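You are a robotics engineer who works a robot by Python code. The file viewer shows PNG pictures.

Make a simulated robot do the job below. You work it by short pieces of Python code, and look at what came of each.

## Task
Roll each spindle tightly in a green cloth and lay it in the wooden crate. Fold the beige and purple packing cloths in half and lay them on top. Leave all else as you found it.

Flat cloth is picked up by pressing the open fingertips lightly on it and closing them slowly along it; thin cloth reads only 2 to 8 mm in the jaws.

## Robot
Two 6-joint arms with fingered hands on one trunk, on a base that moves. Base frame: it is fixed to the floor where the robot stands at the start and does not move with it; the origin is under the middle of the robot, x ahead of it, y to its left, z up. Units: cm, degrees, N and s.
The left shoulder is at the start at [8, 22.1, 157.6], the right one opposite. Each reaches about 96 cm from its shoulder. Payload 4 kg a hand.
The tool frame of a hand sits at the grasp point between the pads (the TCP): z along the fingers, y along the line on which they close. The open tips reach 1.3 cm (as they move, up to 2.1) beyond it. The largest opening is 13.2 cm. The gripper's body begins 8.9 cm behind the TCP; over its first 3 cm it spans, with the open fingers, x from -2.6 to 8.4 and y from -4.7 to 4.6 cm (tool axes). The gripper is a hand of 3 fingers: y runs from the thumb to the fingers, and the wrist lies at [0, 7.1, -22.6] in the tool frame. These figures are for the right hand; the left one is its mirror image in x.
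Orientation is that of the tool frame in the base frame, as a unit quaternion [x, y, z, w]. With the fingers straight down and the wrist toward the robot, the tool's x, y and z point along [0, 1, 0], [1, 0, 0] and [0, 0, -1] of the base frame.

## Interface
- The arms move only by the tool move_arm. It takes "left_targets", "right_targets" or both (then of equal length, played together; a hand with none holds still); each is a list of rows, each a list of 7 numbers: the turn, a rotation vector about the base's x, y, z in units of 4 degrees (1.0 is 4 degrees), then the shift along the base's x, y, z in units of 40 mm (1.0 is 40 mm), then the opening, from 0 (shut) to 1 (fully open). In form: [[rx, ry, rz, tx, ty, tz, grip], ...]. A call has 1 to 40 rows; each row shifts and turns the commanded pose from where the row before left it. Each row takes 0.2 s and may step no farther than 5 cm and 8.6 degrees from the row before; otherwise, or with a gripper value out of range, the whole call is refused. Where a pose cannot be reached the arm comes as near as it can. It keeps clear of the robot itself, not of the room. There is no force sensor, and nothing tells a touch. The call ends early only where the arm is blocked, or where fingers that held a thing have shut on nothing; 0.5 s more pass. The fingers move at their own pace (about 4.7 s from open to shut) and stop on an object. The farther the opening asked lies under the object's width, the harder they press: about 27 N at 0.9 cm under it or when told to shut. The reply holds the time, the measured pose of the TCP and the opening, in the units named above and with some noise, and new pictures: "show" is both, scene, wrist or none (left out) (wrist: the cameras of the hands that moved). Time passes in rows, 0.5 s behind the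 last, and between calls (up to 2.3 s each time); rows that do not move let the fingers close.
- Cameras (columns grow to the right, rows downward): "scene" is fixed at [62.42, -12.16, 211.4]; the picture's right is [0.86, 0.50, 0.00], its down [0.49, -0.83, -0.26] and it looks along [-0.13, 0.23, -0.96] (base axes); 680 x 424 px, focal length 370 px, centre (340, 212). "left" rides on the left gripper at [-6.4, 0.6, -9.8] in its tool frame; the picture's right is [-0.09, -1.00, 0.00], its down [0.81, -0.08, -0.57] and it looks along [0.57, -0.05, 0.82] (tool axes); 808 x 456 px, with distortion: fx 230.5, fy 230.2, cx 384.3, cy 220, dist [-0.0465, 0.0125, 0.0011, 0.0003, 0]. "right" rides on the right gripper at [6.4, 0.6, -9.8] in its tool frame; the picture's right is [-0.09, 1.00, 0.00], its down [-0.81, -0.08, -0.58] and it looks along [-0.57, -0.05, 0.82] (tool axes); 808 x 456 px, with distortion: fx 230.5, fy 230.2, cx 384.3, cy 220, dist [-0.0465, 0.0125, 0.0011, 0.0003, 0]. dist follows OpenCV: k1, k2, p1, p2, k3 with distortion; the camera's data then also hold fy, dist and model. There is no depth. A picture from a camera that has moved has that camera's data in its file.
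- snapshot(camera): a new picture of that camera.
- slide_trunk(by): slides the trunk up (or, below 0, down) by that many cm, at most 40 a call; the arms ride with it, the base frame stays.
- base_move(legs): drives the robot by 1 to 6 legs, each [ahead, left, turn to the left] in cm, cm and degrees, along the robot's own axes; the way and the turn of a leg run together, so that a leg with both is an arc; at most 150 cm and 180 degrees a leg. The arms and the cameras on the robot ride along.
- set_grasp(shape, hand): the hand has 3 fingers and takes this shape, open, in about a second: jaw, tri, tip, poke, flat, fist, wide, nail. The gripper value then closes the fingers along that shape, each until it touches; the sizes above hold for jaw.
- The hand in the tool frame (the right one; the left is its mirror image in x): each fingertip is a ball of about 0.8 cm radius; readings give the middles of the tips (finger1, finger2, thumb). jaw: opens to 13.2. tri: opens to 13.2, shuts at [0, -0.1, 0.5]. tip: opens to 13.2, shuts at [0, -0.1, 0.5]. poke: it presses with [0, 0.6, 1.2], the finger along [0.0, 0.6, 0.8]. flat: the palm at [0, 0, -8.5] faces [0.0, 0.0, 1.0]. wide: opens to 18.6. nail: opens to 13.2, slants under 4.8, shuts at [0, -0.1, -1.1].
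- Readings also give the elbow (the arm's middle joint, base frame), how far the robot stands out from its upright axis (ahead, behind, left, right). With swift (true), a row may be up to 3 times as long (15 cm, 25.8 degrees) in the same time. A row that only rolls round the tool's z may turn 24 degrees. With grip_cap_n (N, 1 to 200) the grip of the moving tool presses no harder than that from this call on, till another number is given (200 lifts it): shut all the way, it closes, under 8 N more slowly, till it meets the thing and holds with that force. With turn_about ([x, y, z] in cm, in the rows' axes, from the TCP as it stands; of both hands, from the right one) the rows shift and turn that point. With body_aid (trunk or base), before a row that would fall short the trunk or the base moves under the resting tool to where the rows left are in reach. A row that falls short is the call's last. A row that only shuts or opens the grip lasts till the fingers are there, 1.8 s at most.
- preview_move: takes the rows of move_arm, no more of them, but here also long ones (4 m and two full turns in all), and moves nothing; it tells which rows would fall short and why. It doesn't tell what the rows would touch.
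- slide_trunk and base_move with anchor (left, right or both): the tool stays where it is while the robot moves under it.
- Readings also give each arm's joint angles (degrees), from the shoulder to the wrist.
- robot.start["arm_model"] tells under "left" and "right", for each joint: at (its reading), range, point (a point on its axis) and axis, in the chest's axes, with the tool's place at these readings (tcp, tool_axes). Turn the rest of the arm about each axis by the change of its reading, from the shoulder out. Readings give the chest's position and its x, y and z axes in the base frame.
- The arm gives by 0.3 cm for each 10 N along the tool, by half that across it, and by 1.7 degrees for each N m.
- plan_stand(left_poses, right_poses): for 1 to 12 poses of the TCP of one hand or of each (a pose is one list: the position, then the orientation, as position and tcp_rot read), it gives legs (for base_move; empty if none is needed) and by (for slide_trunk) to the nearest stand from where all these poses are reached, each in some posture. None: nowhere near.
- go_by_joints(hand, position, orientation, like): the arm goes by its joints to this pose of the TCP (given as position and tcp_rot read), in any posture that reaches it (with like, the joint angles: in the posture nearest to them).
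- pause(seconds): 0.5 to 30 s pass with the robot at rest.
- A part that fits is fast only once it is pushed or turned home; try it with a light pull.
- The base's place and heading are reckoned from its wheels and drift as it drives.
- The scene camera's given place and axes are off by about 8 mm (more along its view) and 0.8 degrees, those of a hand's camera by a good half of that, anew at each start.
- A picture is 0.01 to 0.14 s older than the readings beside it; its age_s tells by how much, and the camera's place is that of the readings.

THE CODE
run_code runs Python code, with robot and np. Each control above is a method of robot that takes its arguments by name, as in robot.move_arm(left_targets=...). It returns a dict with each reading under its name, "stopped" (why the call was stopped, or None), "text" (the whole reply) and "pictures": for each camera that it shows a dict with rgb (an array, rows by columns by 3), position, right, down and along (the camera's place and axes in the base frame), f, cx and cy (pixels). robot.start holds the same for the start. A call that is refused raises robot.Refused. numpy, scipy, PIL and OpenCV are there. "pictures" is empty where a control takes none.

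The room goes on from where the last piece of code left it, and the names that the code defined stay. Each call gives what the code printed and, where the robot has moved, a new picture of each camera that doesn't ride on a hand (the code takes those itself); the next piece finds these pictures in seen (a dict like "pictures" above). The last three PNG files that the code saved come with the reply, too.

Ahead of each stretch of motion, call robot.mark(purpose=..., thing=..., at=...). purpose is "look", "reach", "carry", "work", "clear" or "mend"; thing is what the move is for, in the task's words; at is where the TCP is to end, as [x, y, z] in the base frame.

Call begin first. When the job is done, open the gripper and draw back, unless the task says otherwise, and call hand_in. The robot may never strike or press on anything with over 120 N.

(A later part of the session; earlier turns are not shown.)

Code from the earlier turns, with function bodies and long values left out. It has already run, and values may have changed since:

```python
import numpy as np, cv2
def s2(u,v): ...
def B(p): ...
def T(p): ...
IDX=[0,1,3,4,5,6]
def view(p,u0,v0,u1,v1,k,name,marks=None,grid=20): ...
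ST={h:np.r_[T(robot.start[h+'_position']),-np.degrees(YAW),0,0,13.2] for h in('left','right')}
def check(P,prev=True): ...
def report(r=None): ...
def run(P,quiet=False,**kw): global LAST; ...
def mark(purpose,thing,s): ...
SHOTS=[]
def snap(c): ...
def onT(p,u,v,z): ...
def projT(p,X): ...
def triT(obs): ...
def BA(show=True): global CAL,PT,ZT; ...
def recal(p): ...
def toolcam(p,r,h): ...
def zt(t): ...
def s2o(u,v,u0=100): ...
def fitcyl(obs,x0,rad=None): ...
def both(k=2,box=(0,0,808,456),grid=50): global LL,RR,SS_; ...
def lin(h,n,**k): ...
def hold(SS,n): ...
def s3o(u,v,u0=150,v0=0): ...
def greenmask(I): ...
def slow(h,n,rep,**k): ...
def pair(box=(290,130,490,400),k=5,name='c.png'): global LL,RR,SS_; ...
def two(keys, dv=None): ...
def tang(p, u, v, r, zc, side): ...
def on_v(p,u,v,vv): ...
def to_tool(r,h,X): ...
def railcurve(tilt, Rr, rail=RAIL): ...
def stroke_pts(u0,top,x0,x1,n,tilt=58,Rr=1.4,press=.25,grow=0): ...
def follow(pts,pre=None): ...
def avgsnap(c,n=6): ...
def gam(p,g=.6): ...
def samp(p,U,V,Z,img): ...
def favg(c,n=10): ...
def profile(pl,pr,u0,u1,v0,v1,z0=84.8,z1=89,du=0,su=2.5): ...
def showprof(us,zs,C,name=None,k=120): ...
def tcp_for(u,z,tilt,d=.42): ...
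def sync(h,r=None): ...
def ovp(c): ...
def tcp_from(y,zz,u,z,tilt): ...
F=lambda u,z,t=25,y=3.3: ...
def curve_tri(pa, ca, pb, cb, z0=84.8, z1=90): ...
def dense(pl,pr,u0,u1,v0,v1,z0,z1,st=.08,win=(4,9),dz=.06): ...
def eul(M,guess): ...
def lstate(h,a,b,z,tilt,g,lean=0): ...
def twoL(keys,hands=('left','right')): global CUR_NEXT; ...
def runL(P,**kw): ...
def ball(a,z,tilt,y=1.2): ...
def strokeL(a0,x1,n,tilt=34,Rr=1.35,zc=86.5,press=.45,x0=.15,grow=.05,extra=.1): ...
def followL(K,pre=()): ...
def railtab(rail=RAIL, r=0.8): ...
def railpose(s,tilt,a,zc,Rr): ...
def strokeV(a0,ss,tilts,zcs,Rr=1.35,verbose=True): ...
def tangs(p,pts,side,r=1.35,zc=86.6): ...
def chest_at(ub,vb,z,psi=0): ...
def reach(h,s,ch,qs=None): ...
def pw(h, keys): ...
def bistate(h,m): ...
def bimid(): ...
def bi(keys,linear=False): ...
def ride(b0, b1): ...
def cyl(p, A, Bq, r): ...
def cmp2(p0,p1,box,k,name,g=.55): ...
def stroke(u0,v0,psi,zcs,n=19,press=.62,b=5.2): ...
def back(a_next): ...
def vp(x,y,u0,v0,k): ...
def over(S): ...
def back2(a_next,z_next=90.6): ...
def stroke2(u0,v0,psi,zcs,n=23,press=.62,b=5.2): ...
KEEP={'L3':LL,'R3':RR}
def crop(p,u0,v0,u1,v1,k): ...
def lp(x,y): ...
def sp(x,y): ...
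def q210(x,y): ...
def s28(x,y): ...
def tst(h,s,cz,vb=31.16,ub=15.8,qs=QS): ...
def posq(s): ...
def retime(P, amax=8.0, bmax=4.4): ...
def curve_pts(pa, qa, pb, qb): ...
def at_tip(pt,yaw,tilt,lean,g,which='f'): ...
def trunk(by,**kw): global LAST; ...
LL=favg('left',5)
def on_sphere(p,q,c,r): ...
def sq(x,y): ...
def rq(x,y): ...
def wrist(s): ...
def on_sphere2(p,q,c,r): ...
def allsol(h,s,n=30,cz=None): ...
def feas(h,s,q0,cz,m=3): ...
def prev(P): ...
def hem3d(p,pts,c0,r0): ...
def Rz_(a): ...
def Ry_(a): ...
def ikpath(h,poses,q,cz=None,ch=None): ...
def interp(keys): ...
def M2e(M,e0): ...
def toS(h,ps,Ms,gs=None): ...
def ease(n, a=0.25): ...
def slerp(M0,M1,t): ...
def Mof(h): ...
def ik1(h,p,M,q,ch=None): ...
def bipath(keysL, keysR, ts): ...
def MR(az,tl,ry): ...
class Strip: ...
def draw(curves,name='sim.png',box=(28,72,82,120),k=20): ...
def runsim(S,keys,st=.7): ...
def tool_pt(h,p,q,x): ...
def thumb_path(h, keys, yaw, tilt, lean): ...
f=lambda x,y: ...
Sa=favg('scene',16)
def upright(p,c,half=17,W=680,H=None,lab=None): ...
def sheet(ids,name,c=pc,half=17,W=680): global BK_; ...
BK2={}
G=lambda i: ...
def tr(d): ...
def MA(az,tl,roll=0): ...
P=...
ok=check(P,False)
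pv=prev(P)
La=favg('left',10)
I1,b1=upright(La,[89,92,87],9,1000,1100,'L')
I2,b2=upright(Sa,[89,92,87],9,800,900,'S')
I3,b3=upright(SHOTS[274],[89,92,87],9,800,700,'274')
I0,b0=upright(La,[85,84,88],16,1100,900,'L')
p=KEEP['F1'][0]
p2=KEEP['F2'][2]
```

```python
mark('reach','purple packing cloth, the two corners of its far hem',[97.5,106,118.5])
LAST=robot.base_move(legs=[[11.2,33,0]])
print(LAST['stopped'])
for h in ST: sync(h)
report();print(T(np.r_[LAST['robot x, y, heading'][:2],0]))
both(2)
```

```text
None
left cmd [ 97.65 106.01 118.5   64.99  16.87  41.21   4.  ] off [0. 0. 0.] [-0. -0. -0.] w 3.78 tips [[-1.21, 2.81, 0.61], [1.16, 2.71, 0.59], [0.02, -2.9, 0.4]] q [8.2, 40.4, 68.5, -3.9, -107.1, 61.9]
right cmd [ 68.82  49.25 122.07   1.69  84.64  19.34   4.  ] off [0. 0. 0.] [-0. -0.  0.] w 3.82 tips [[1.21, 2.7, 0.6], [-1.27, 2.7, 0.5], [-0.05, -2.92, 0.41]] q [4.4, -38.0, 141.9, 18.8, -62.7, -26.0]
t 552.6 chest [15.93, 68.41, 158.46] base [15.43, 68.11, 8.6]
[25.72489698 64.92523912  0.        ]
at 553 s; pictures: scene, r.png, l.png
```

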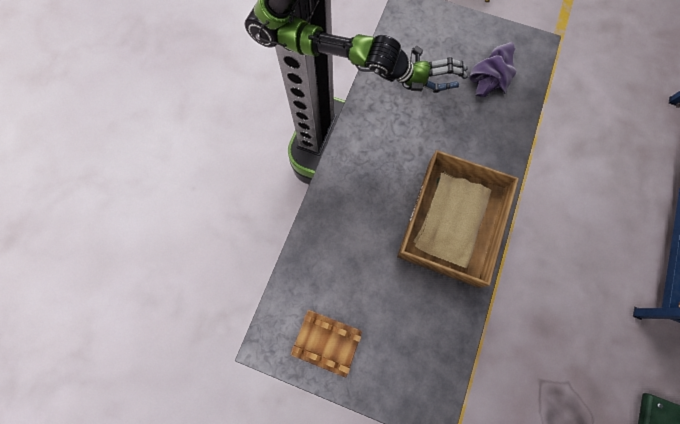

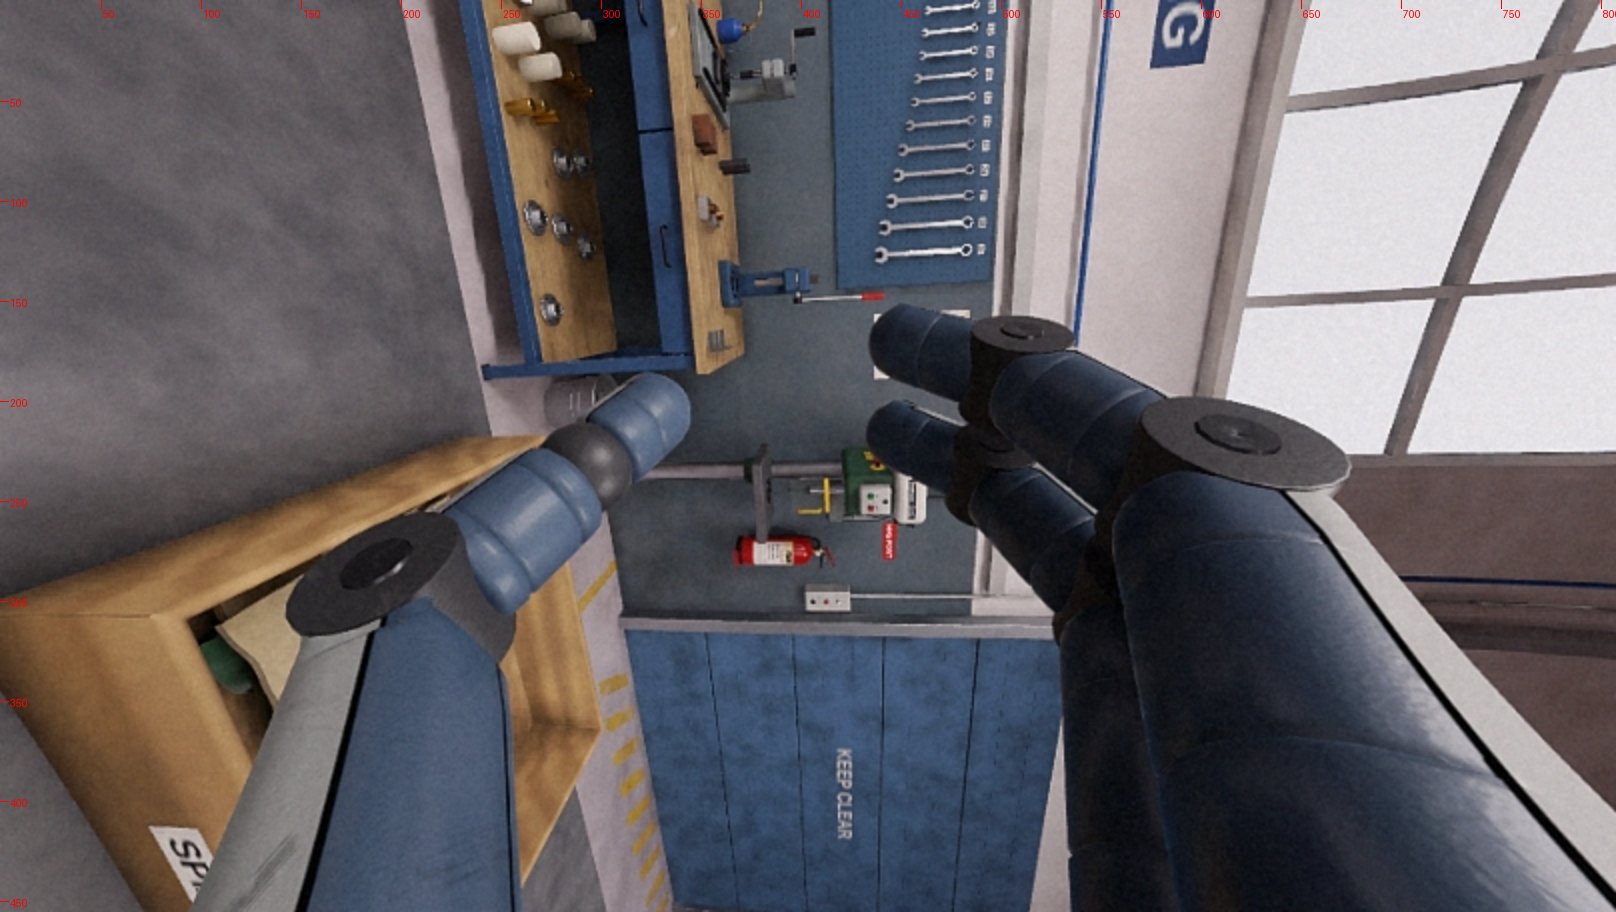

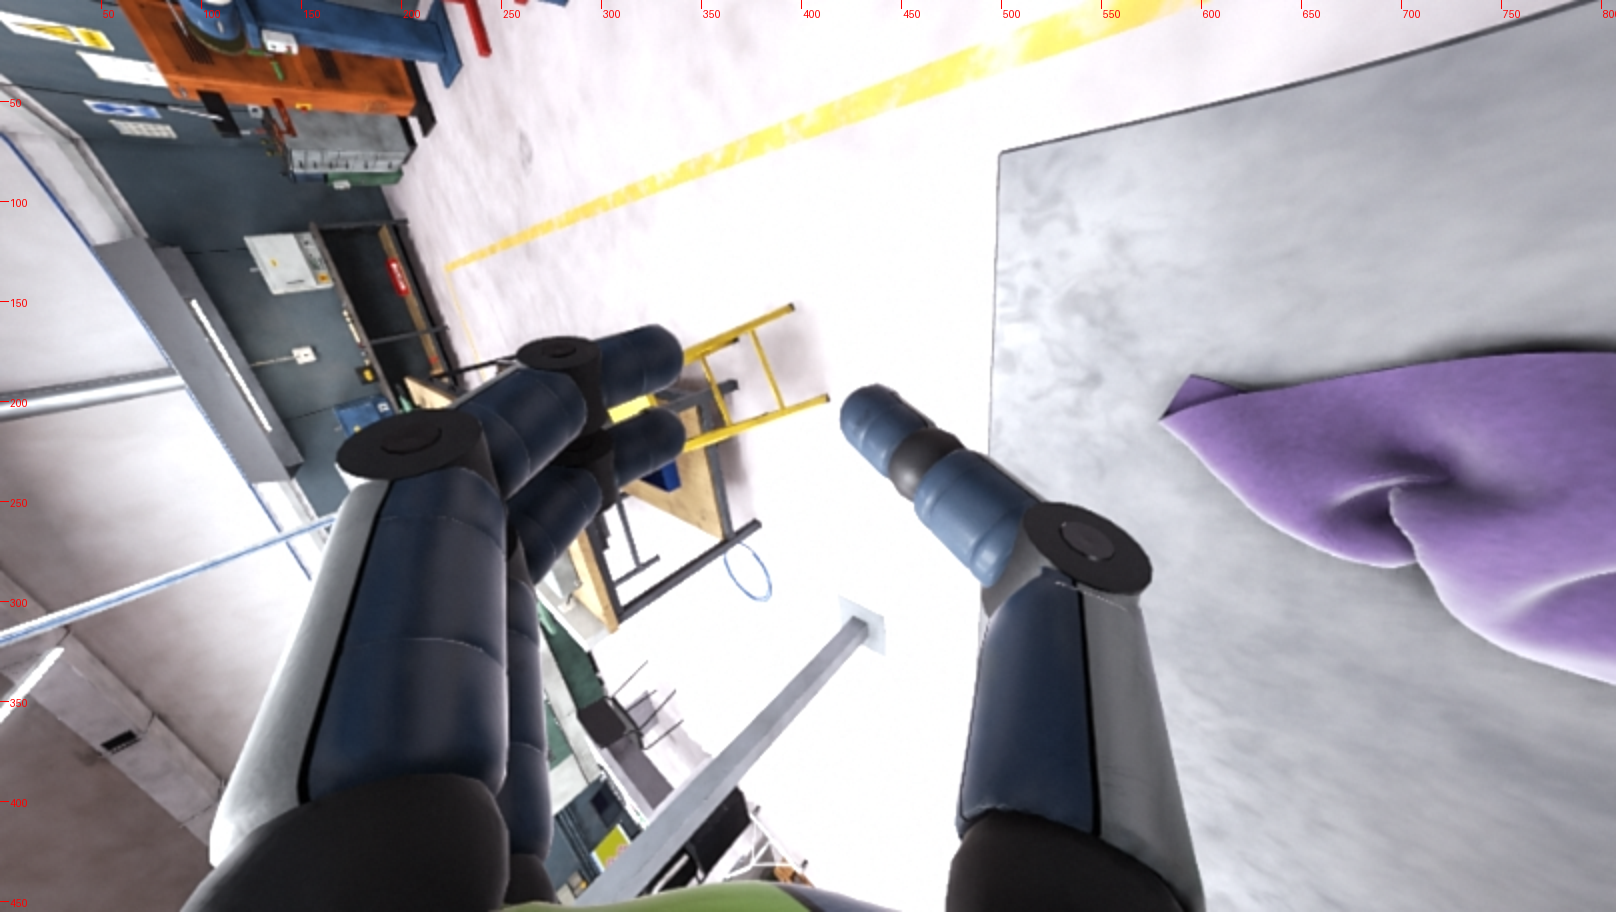

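```python
La2=favg('left',10);KEEP['PL2']=La2
I1,b1=upright(La2,[87,93,87],11,1300,800,'L2');I1.save('a.png')
print('table corner',onT(La2,*s2(1001,153),84.6).round(1))
print('P4',triT([(La2,*s2(1191,375)),(La,*b0(787,150))]),'tip',triT([(La2,*s2(1160,418)),(La,*b0(725,80))]))
```

```text
table corner [106.1 112.   84.6]
P4 (array([89.9 , 98.86, 85.2 ]), [0.21, 0.21]) tip (array([87.23, 99.98, 86.84]), [0.15, 0.15])
at 553 s; pictures: a.png
```

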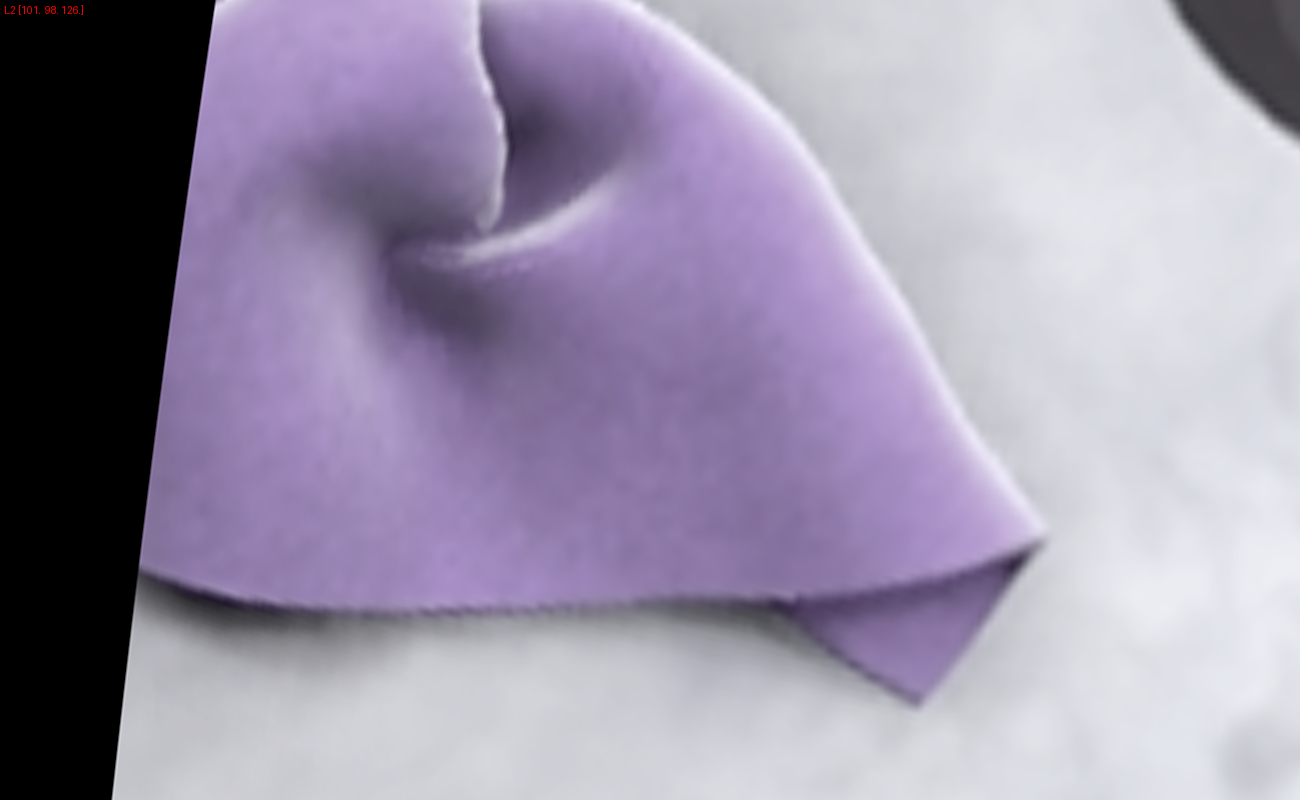

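```python
mark('reach','purple packing cloth, free corner',[88.8,81,87.5])
trunk(-11)
P=bipath([([93,88,102],MA(74,44),4),([87.3,74.5,91.5],MA(76,44),4)],None,[7,14])
ok=check(P,False);pv=prev(P);print(ok,pv)
if ok and 'every row' in pv[0]:
    run(P)
    both(2);KEEP['PL3']=LL
    I1,b1=upright(LL,[88,80,87],7,1200,900,'L');I1.save('a.png')
```

```text
left cmd [ 97.65 106.01 107.48  64.99  16.87  41.21   4.  ] off [-0.06 -0.17  0.16] [ 0.   0.  -0.1] w 3.78 tips [[-1.21, 2.81, 0.61], [1.16, 2.71, 0.59], [0.02, -2.9, 0.4]] q [8.2, 40.4, 68.7, -3.8, -107.2, 61.9]
right cmd [ 68.82  49.25 111.05   1.69  84.64  19.34   4.  ] off [-0.02 -0.13  0.07] [ 0.1 -0.  -0. ] w 3.82 tips [[1.21, 2.7, 0.6], [-1.27, 2.7, 0.5], [-0.05, -2.92, 0.41]] q [4.3, -37.9, 142.0, 18.8, -62.7, -25.9]
t 554.4 chest [15.9, 68.23, 147.44] base [15.42, 68.1, 8.6]
left 14 rows, max turn 0.5, max shift 3.6
left ik err max 0.00 at 1 min [ -24.   29.   60.   -4. -107.   62.] max [  8.  41.  74.  -4. -90. 100.] step [3. 2. 3. 0. 3. 4.] end [-24.  29.  60.  -4. -90. 100.]
True ['every row is in reach']
left cmd [87.3  74.5  91.5  70.88 13.15 42.38  4.  ] off [-0.1  -0.26  0.07] [ 0.1 -0.1 -0.2] w 3.78 tips [[-1.21, 2.81, 0.61], [1.16, 2.71, 0.59], [0.02, -2.9, 0.4]] q [-24.5, 28.6, 61.7, -4.0, -90.9, 100.2]
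right cmd [ 68.82  49.25 111.05   1.69  84.64  19.34   4.  ] off [-0.05 -0.24  0.02] [ 0.1  0.  -0.1] w 3.82 tips [[1.21, 2.7, 0.6], [-1.27, 2.7, 0.5], [-0.05, -2.92, 0.41]] q [4.3, -37.9, 141.9, 18.8, -62.7, -25.9]
t 557.6 chest [15.84, 68.09, 147.47] base [15.42, 68.11, 8.6]
at 558 s; pictures: scene, r.png, l.png, a.png
```

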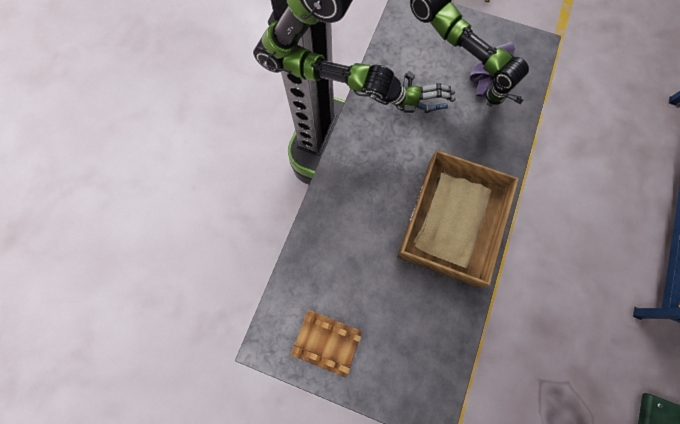

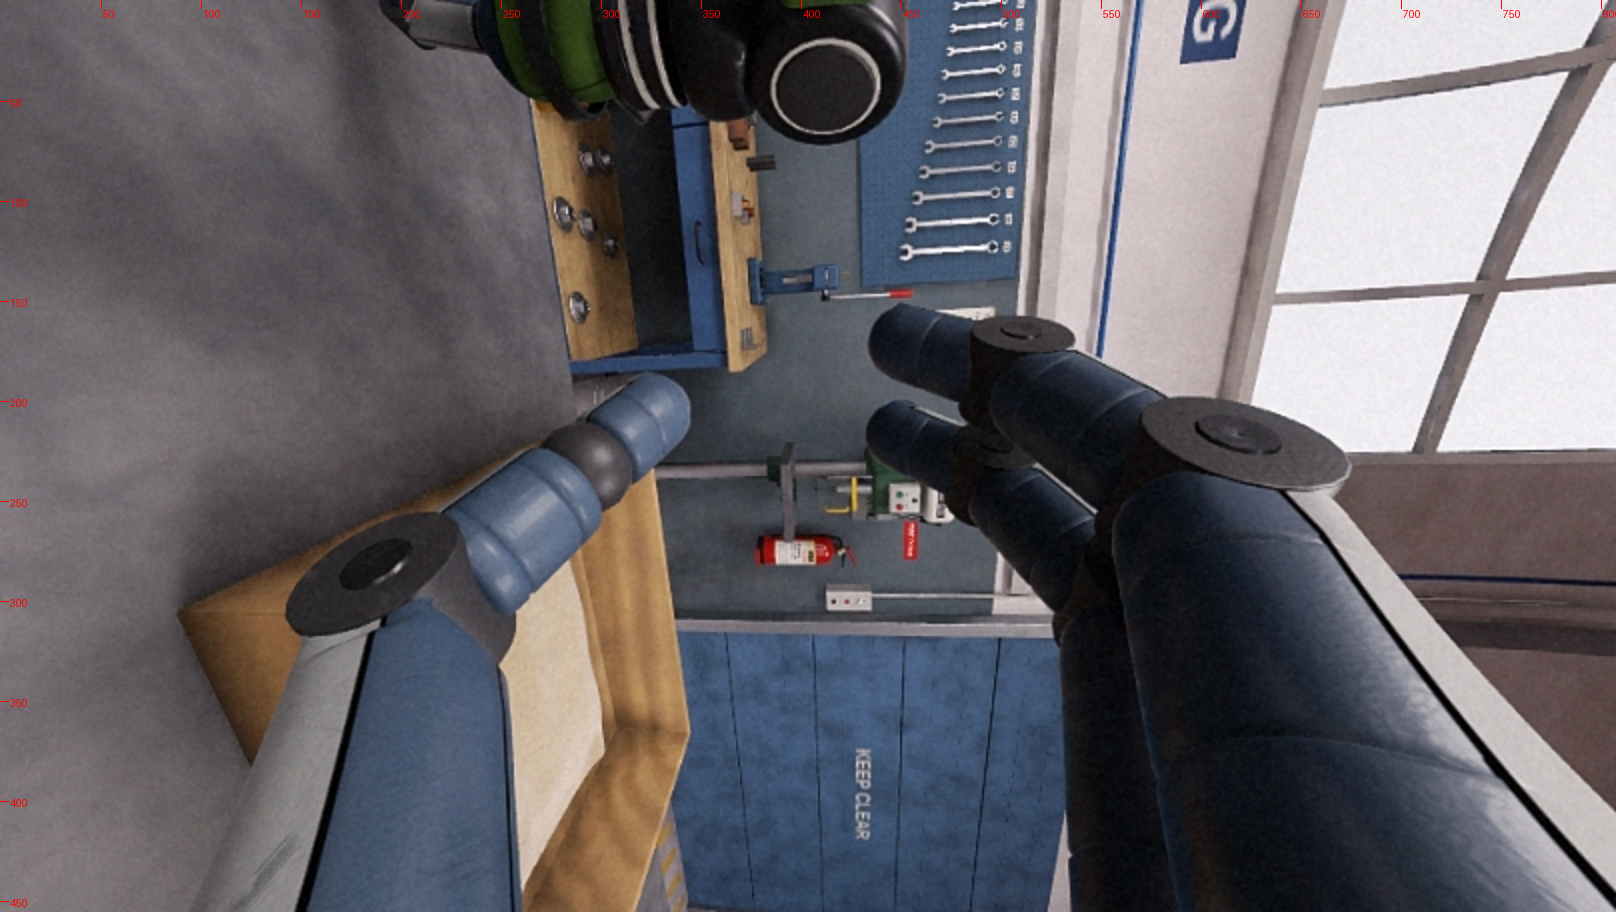

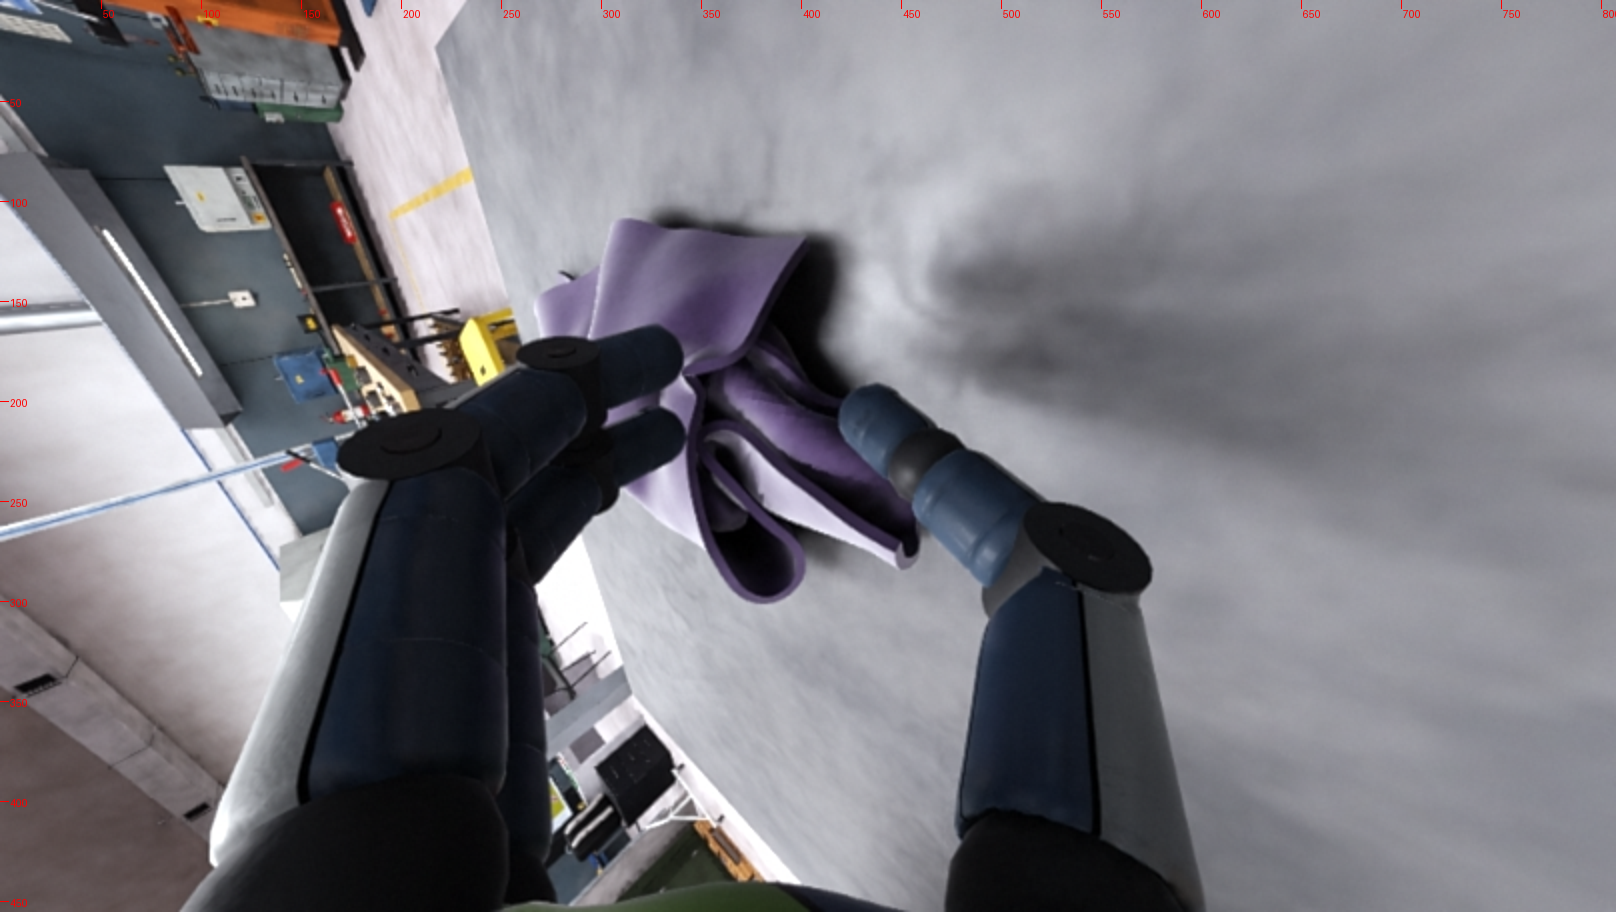

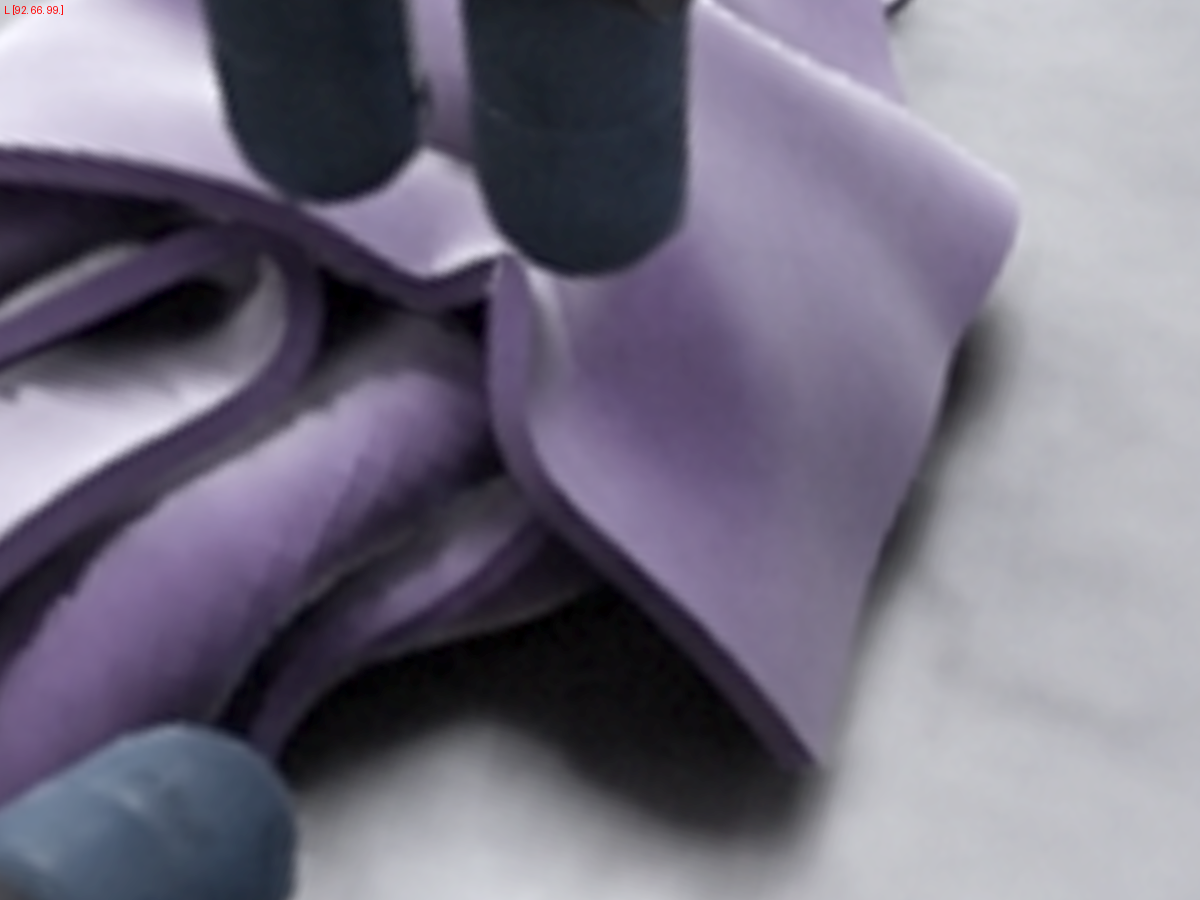

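```python
print('P1 at z85.5',onT(LL,*b1(815,765),85.5).round(2),'old',[90.76,77.54,85.52])
print(triT([(LL,*b1(815,765)),(La,*b0(690,738))]))
qa=[b1(*q) for q in [(815,765),(740,680),(670,615),(600,550),(540,490),(508,400),(510,270)]]
qb=[b0(*q) for q in [(690,738),(650,715),(610,683),(583,660),(570,620),(570,570)]]
curve_pts(LL,qa,La,qb)
print('under layer edge',[onT(LL,*b1(*q),85.2).round(1) for q in [(600,588),(520,620),(400,660),(310,715),(280,760)]])
qa=[b1(*q) for q in [(540,535),(470,590),(380,640),(290,700)]];qb=[b0(*q) for q in [(583,665),(540,690),(500,715),(465,740),(440,790)]]
curve_pts(LL,qa,La,qb)
```

```text
P1 at z85.5 [91.07 77.25 85.5 ] old [90.76, 77.54, 85.52]
(array([90.93, 77.52, 85.16]), [0.13, 0.13])
[402.7 119. ] (array([90.93, 77.52, 85.16]), [0.13, 0.13]) 0.0
[392.9 134.2] (array([90.2 , 77.21, 86.64]), [0.0, 0.0]) 0.5
[386.1 147.5] (array([89.45, 77.23, 87.38]), [0.0, 0.0]) 1.1
[379.4 160.7] (array([88.68, 77.43, 87.9 ]), [0.01, 0.01]) 1.7
[373.2 172. ] (array([88.  , 77.62, 88.39]), [0.0, 0.0]) 2.4
[361.6 180.2] (array([87.82, 77.29, 89.74]), [0.0, 0.0]) 2.7
[342.8 185.2] (array([88.17, 76.47, 91.75]), [0.0, 0.0]) 2.4
under layer edge [array([88.1, 79.5, 85.2]), array([87.3, 78.8, 85.2]), array([86.2, 77.8, 85.2]), array([85.5, 76.8, 85.2]), array([85.4, 76.1, 85.2])]
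[379.7 170.2] (array([87.62, 78.24, 87.11]), [0.16, 0.16]) 0.0
[390.2 178.1] (array([87.02, 78.03, 86.36]), [0.0, 0.0]) 0.4
[400.6 189. ] (array([86.22, 77.3 , 86.09]), [0.01, 0.01]) 1.2
[412.  199.1] (array([85.4 , 76.56, 85.68]), [0.0, 0.0]) 2.1
at 558 s; pictures: none, as the robot has not moved
```

```python
import time
LL=favg('left') if 'favg' in globals() else snap('left')
SS_=snap('scene')
view(LL,0,0,808,456,2,'l.png',grid=50)
view(SS_,0,0,680,424,2,'s.png',grid=50)
print(projT(LL,[[91,77.4,85.4],[88.6,77.6,87.9],[86.4,81,88.8],[88,79.3,85.5]]))
print(projT(SS_,[[91,77.4,85.4],[88.6,77.6,87.9],[86.4,81,88.8],[75,72,85],[92,100,85]]))
```

```text
[[401.98839138 120.04771355]
 [377.70227145 161.56562814]
 [341.66384681 189.04635704]
 [384.73280918 161.64392766]]
[[505.32435759  94.6301795 ]
 [502.16904278  88.44614736]
 [499.84190478  77.90317091]
 [461.14343723  93.4092599 ]
 [521.60583788  49.67251579]]
at 558 s; pictures: l.png, s.png
```

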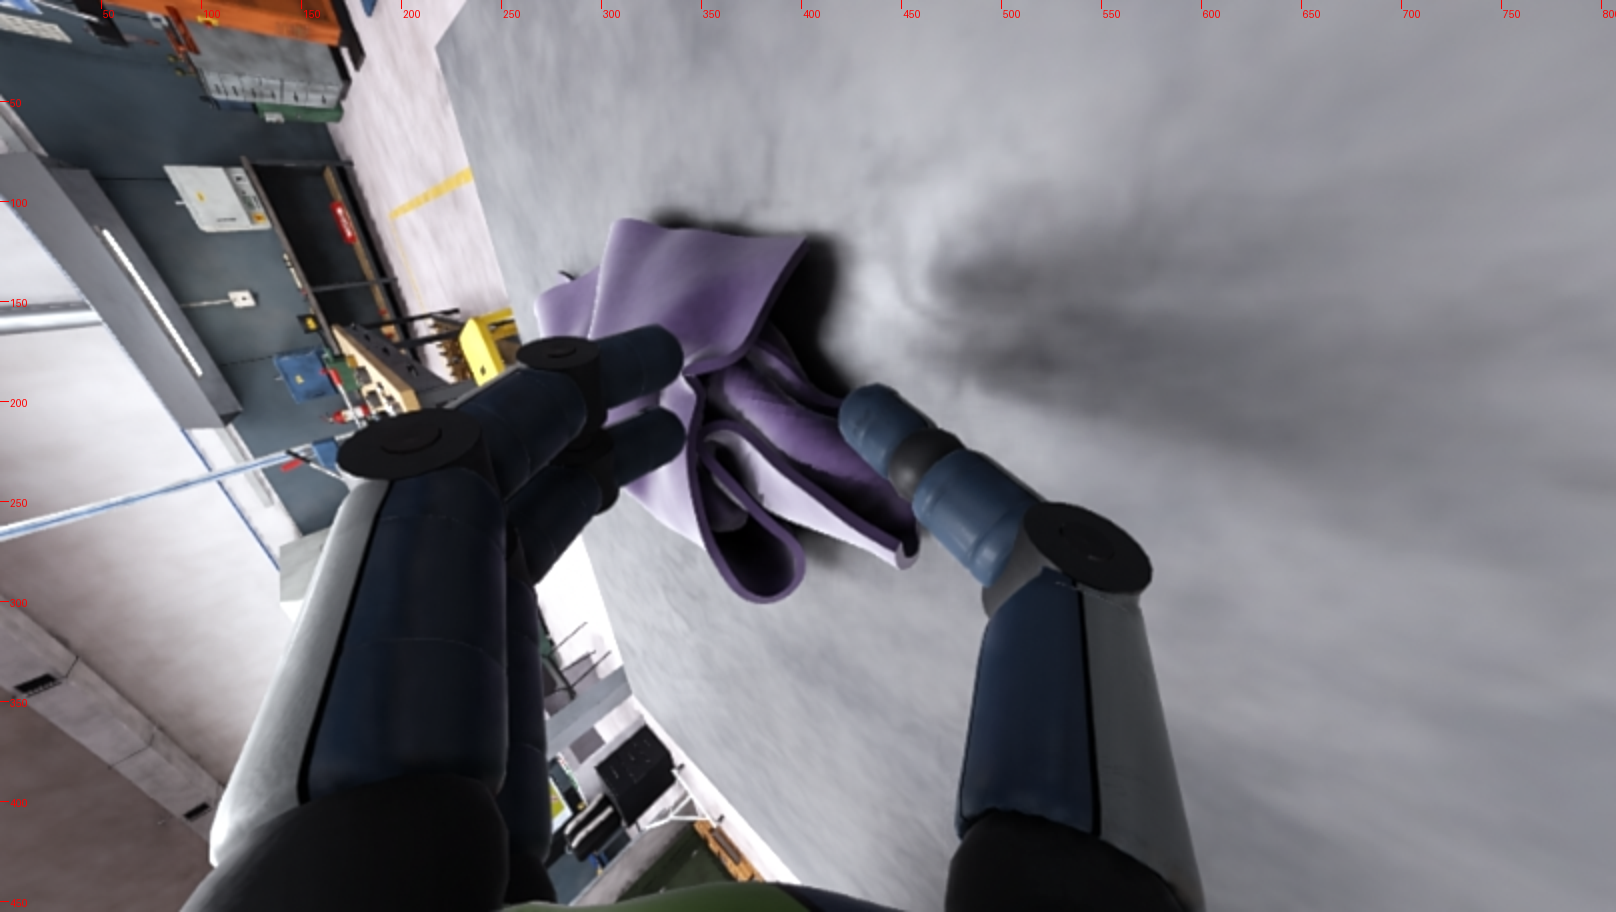

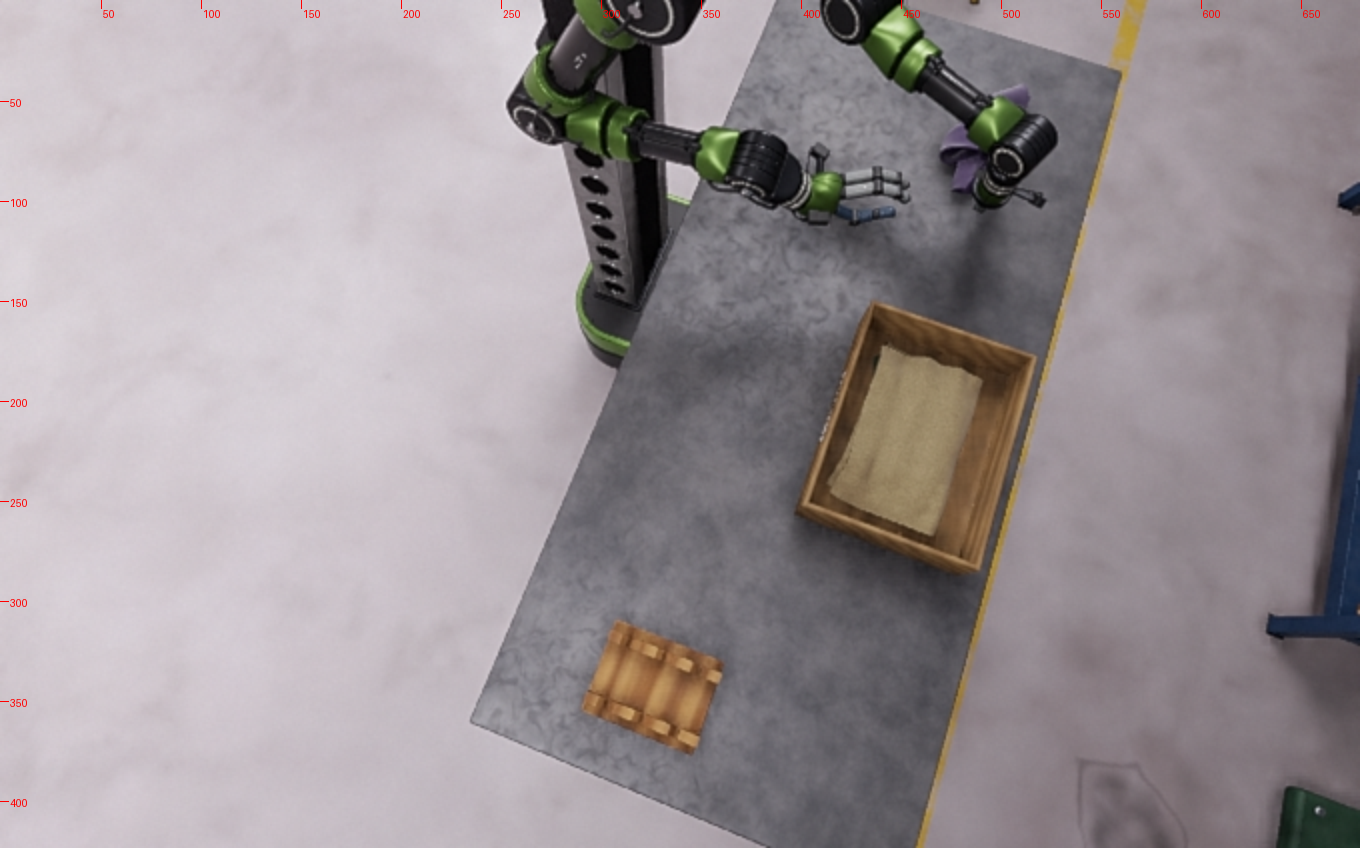

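```python
M=Mof('left');g=ST['left'][6]
th=ST['left'][:3]+M@[0,-(g/2+.88),.4];print('thumb',th, 'fingers',ST['left'][:3]+M@[1.2,g/2+.82,.5],ST['left'][:3]+M@[-1.2,g/2+.82,.5]);print(M.round(2))
print(T(LL['position']))
Lg=dict(LL);Lg['rgb']=(255*(LL['rgb']/255.)**.6).astype(np.uint8)
pts=[[89,v,86] for v in (75,76,77,78,79,80)]
view(Lg,290,90,480,310,5,'l.png',marks=projT(LL,pts),grid=20)
print(projT(LL,pts))
for px in [(402,119),(393,135),(383,152),(374,170),(364,180),(350,184),(380,160),(395,180),(410,198),(420,202)]:
    print(px,[onT(LL,*px,z).round(1) for z in (85.3,86,87,88)])
```

```text
thumb [86.86603197 72.7594493  89.21164797] fingers [86.71041948 77.09560028 93.0992667 ] [89.03912922 76.51498773 93.0992667 ]
[[-0.97  0.17  0.17]
 [ 0.24  0.7   0.67]
 [ 0.    0.69 -0.72]]
[91.53065972 66.34338857 98.6956688 ]
[[426.4673027  152.53216945]
 [413.94660724 151.78662133]
 [402.42591732 151.11807008]
 [391.79680643 150.51623761]
 [381.96505029 149.97240518]
 [372.84849304 149.47916773]]
(402, 119) [array([91.1, 77.5, 85.3]), array([91.1, 76.9, 86. ]), array([91.1, 76.1, 87. ]), array([91.2, 75.2, 88. ])]
(393, 135) [array([90. , 78.4, 85.3]), array([90.1, 77.8, 86. ]), array([90.2, 76.9, 87. ]), array([90.3, 76. , 88. ])]
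(383, 152) [array([88.7, 79.6, 85.3]), array([88.9, 78.9, 86. ]), array([89.1, 77.9, 87. ]), array([89.3, 76.9, 88. ])]
(374, 170) [array([87.1, 80.9, 85.3]), array([87.4, 80.1, 86. ]), array([87.7, 79. , 87. ]), array([88. , 77.9, 88. ])]
(364, 180) [array([86.1, 82.4, 85.3]), array([86.3, 81.5, 86. ]), array([86.7, 80.3, 87. ]), array([87.2, 79.1, 88. ])]
(350, 184) [array([85.4, 84.6, 85.3]), array([85.7, 83.6, 86. ]), array([86.1, 82.3, 87. ]), array([86.6, 80.9, 88. ])]
(380, 160) [array([88. , 80. , 85.3]), array([88.2, 79.3, 86. ]), array([88.5, 78.3, 87. ]), array([88.7, 77.3, 88. ])]
(395, 180) [array([86.5, 78.5, 85.3]), array([86.8, 77.9, 86. ]), array([87.2, 77. , 87. ]), array([87.6, 76.1, 88. ])]
(410, 198) [array([85.3, 77.1, 85.3]), array([85.6, 76.5, 86. ]), array([86.1, 75.7, 87. ]), array([86.5, 74.9, 88. ])]
(420, 202) [array([85.1, 76.1, 85.3]), array([85.5, 75.6, 86. ]), array([86. , 74.9, 87. ]), array([86.4, 74.1, 88. ])]
at 558 s; pictures: l.png
```

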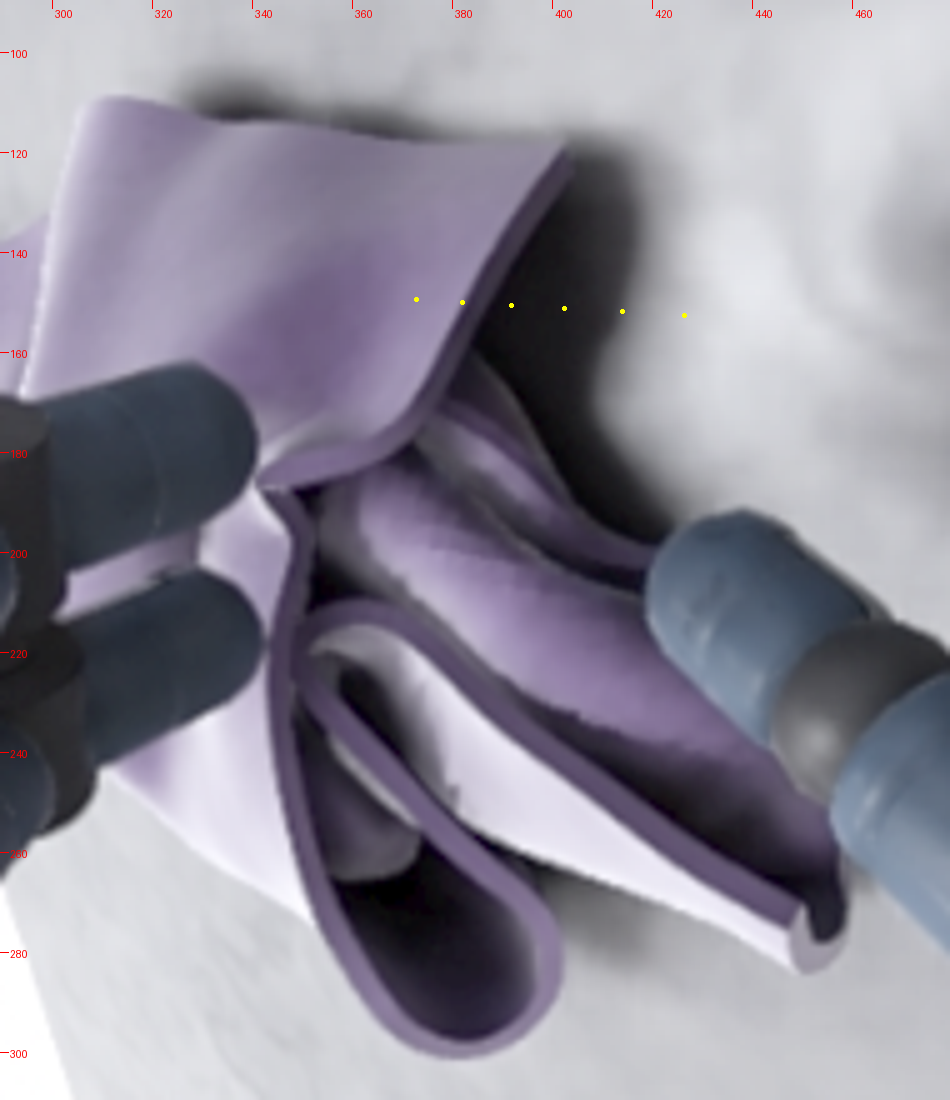

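```python
e=ST['left'][3:6].copy()
P={'left':thumb_path('left',[(3,[88.5,74.3,86.9],4.0),(3,[89.0,76.3,86.1],4.0)],*e)}
print(P['left'][-1]);check(P,False);print(prev(P))
mark('reach','purple packing cloth',[89.2,81,88])
run(P)
L0=LL;LL=favg('left',6)
Lg=dict(LL);Lg['rgb']=(255*(LL['rgb']/255.)**.6).astype(np.uint8)
view(Lg,270,70,500,330,4,'l.png',marks=projT(LL,[[89,v,86.1] for v in (76.3,77,78,79,80)]),grid=20)
```

```text
[89.43396803 78.0405507  88.38835203 70.88334035 13.14966644 42.37840772  4.        ]
left 6 rows, max turn 0.0, max shift 1.3
left ik err max 0.00 at 6 min [-24.  29.  50.  -4. -90.  96.] max [-20.  32.  60.  -4. -83. 100.] step [1. 1. 4. 0. 2. 1.] end [-20.  32.  50.  -4. -83.  96.]
['every row is in reach']
left cmd [89.43 78.04 88.39 70.88 13.15 42.38  4.  ] off [-0.04 -0.27  0.07] [-0.  -0.  -0.3] w 3.78 tips [[-1.21, 2.81, 0.61], [1.16, 2.71, 0.59], [0.02, -2.9, 0.4]] q [-20.3, 31.1, 52.5, -4.0, -83.8, 96.4]
right cmd [ 68.82  49.25 111.05   1.69  84.64  19.34   4.  ] off [-0.05 -0.2   0.02] [ 0.1  0.  -0.1] w 3.82 tips [[1.21, 2.7, 0.6], [-1.27, 2.7, 0.5], [-0.05, -2.92, 0.41]] q [4.3, -37.9, 141.9, 18.8, -62.7, -25.9]
t 559.3 chest [15.85, 68.12, 147.47] base [15.42, 68.11, 8.6]
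at 559 s; pictures: scene, l.png
```

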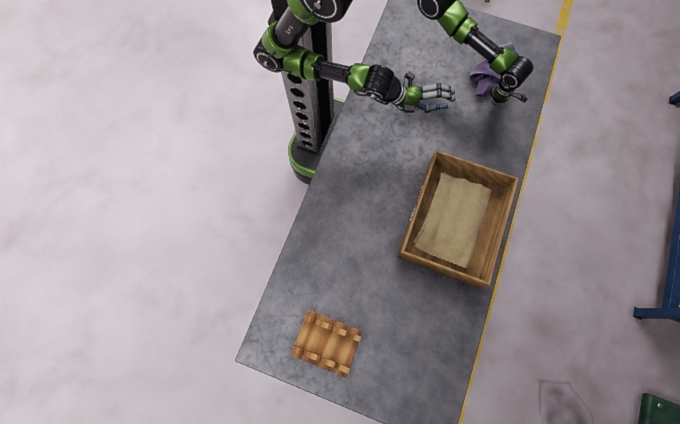

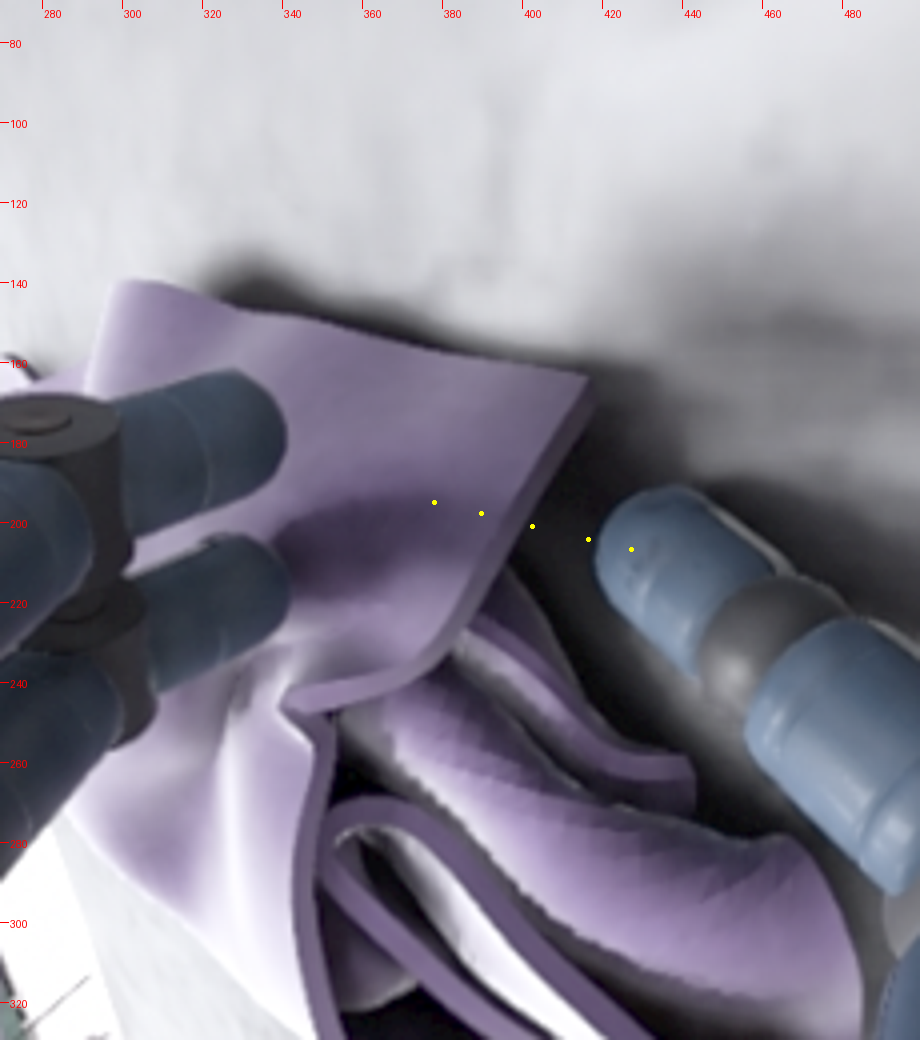

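```python
a=lambda x,y:vp(x,y,290,90,5);b=lambda x,y:vp(x,y,270,70,4)
for n,p,q in [('corner',a(563,145),b(587,376)),('kink',a(258,485),b(281,703)),('bend',a(400,428),b(425,662))]:
    print(n,triT([(L0,*p),(LL,*q)]))
```

```text
corner (array([91.08, 77.39, 85.45]), [0.04, 0.04])
kink (array([86.89, 80.14, 89.4 ]), [0.01, 0.01])
bend (array([87.68, 78.18, 88.25]), [0.01, 0.01])
at 559 s; pictures: none, as the robot has not moved
```

```python
e=ST['left'][3:6].copy()
P={'left':thumb_path('left',[(2,[88.5,77.7,86.05],4.0),(2,[88.7,79.0,86.15],4.0),(3,[89.1,80.4,86.9],3.6)],*e)}
print(P['left'][-1]);check(P,False);print(prev(P))
run(P)
L1=LL;LL=favg('left',6)
Lg=dict(LL);Lg['rgb']=(255*(LL['rgb']/255.)**.6).astype(np.uint8)
view(Lg,270,70,500,330,4,'l.png',grid=20)
```

```text
[89.49916322 82.00095624 89.04942035 70.88334035 13.14966644 42.37840772  3.6       ]
left 7 rows, max turn 0.0, max shift 0.8
left ik err max 0.00 at 3 min [-20.  29.  50.  -4. -86.  92.] max [-16.  32.  56.  -4. -83.  96.] step [1. 1. 2. 0. 1. 1.] end [-16.  29.  56.  -4. -86.  92.]
['every row is in reach']
left cmd [89.5  82.   89.05 70.88 13.15 42.38  3.6 ] off [-0.11 -0.22  0.11] [-0.  -0.1 -0.2] w 3.55 tips [[-1.2, 2.67, 0.62], [1.16, 2.71, 0.59], [-0.05, -2.78, 0.36]] q [-16.4, 28.1, 58.6, -4.0, -86.7, 92.3]
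right cmd [ 68.82  49.25 111.05   1.69  84.64  19.34   4.  ] off [-0.05 -0.2   0.02] [ 0.1  0.  -0.1] w 3.82 tips [[1.21, 2.7, 0.6], [-1.27, 2.7, 0.5], [-0.05, -2.92, 0.41]] q [4.3, -37.9, 141.9, 18.8, -62.7, -25.9]
t 561.3 chest [15.84, 68.13, 147.47] base [15.42, 68.11, 8.6]
at 561 s; pictures: scene, l.png
```

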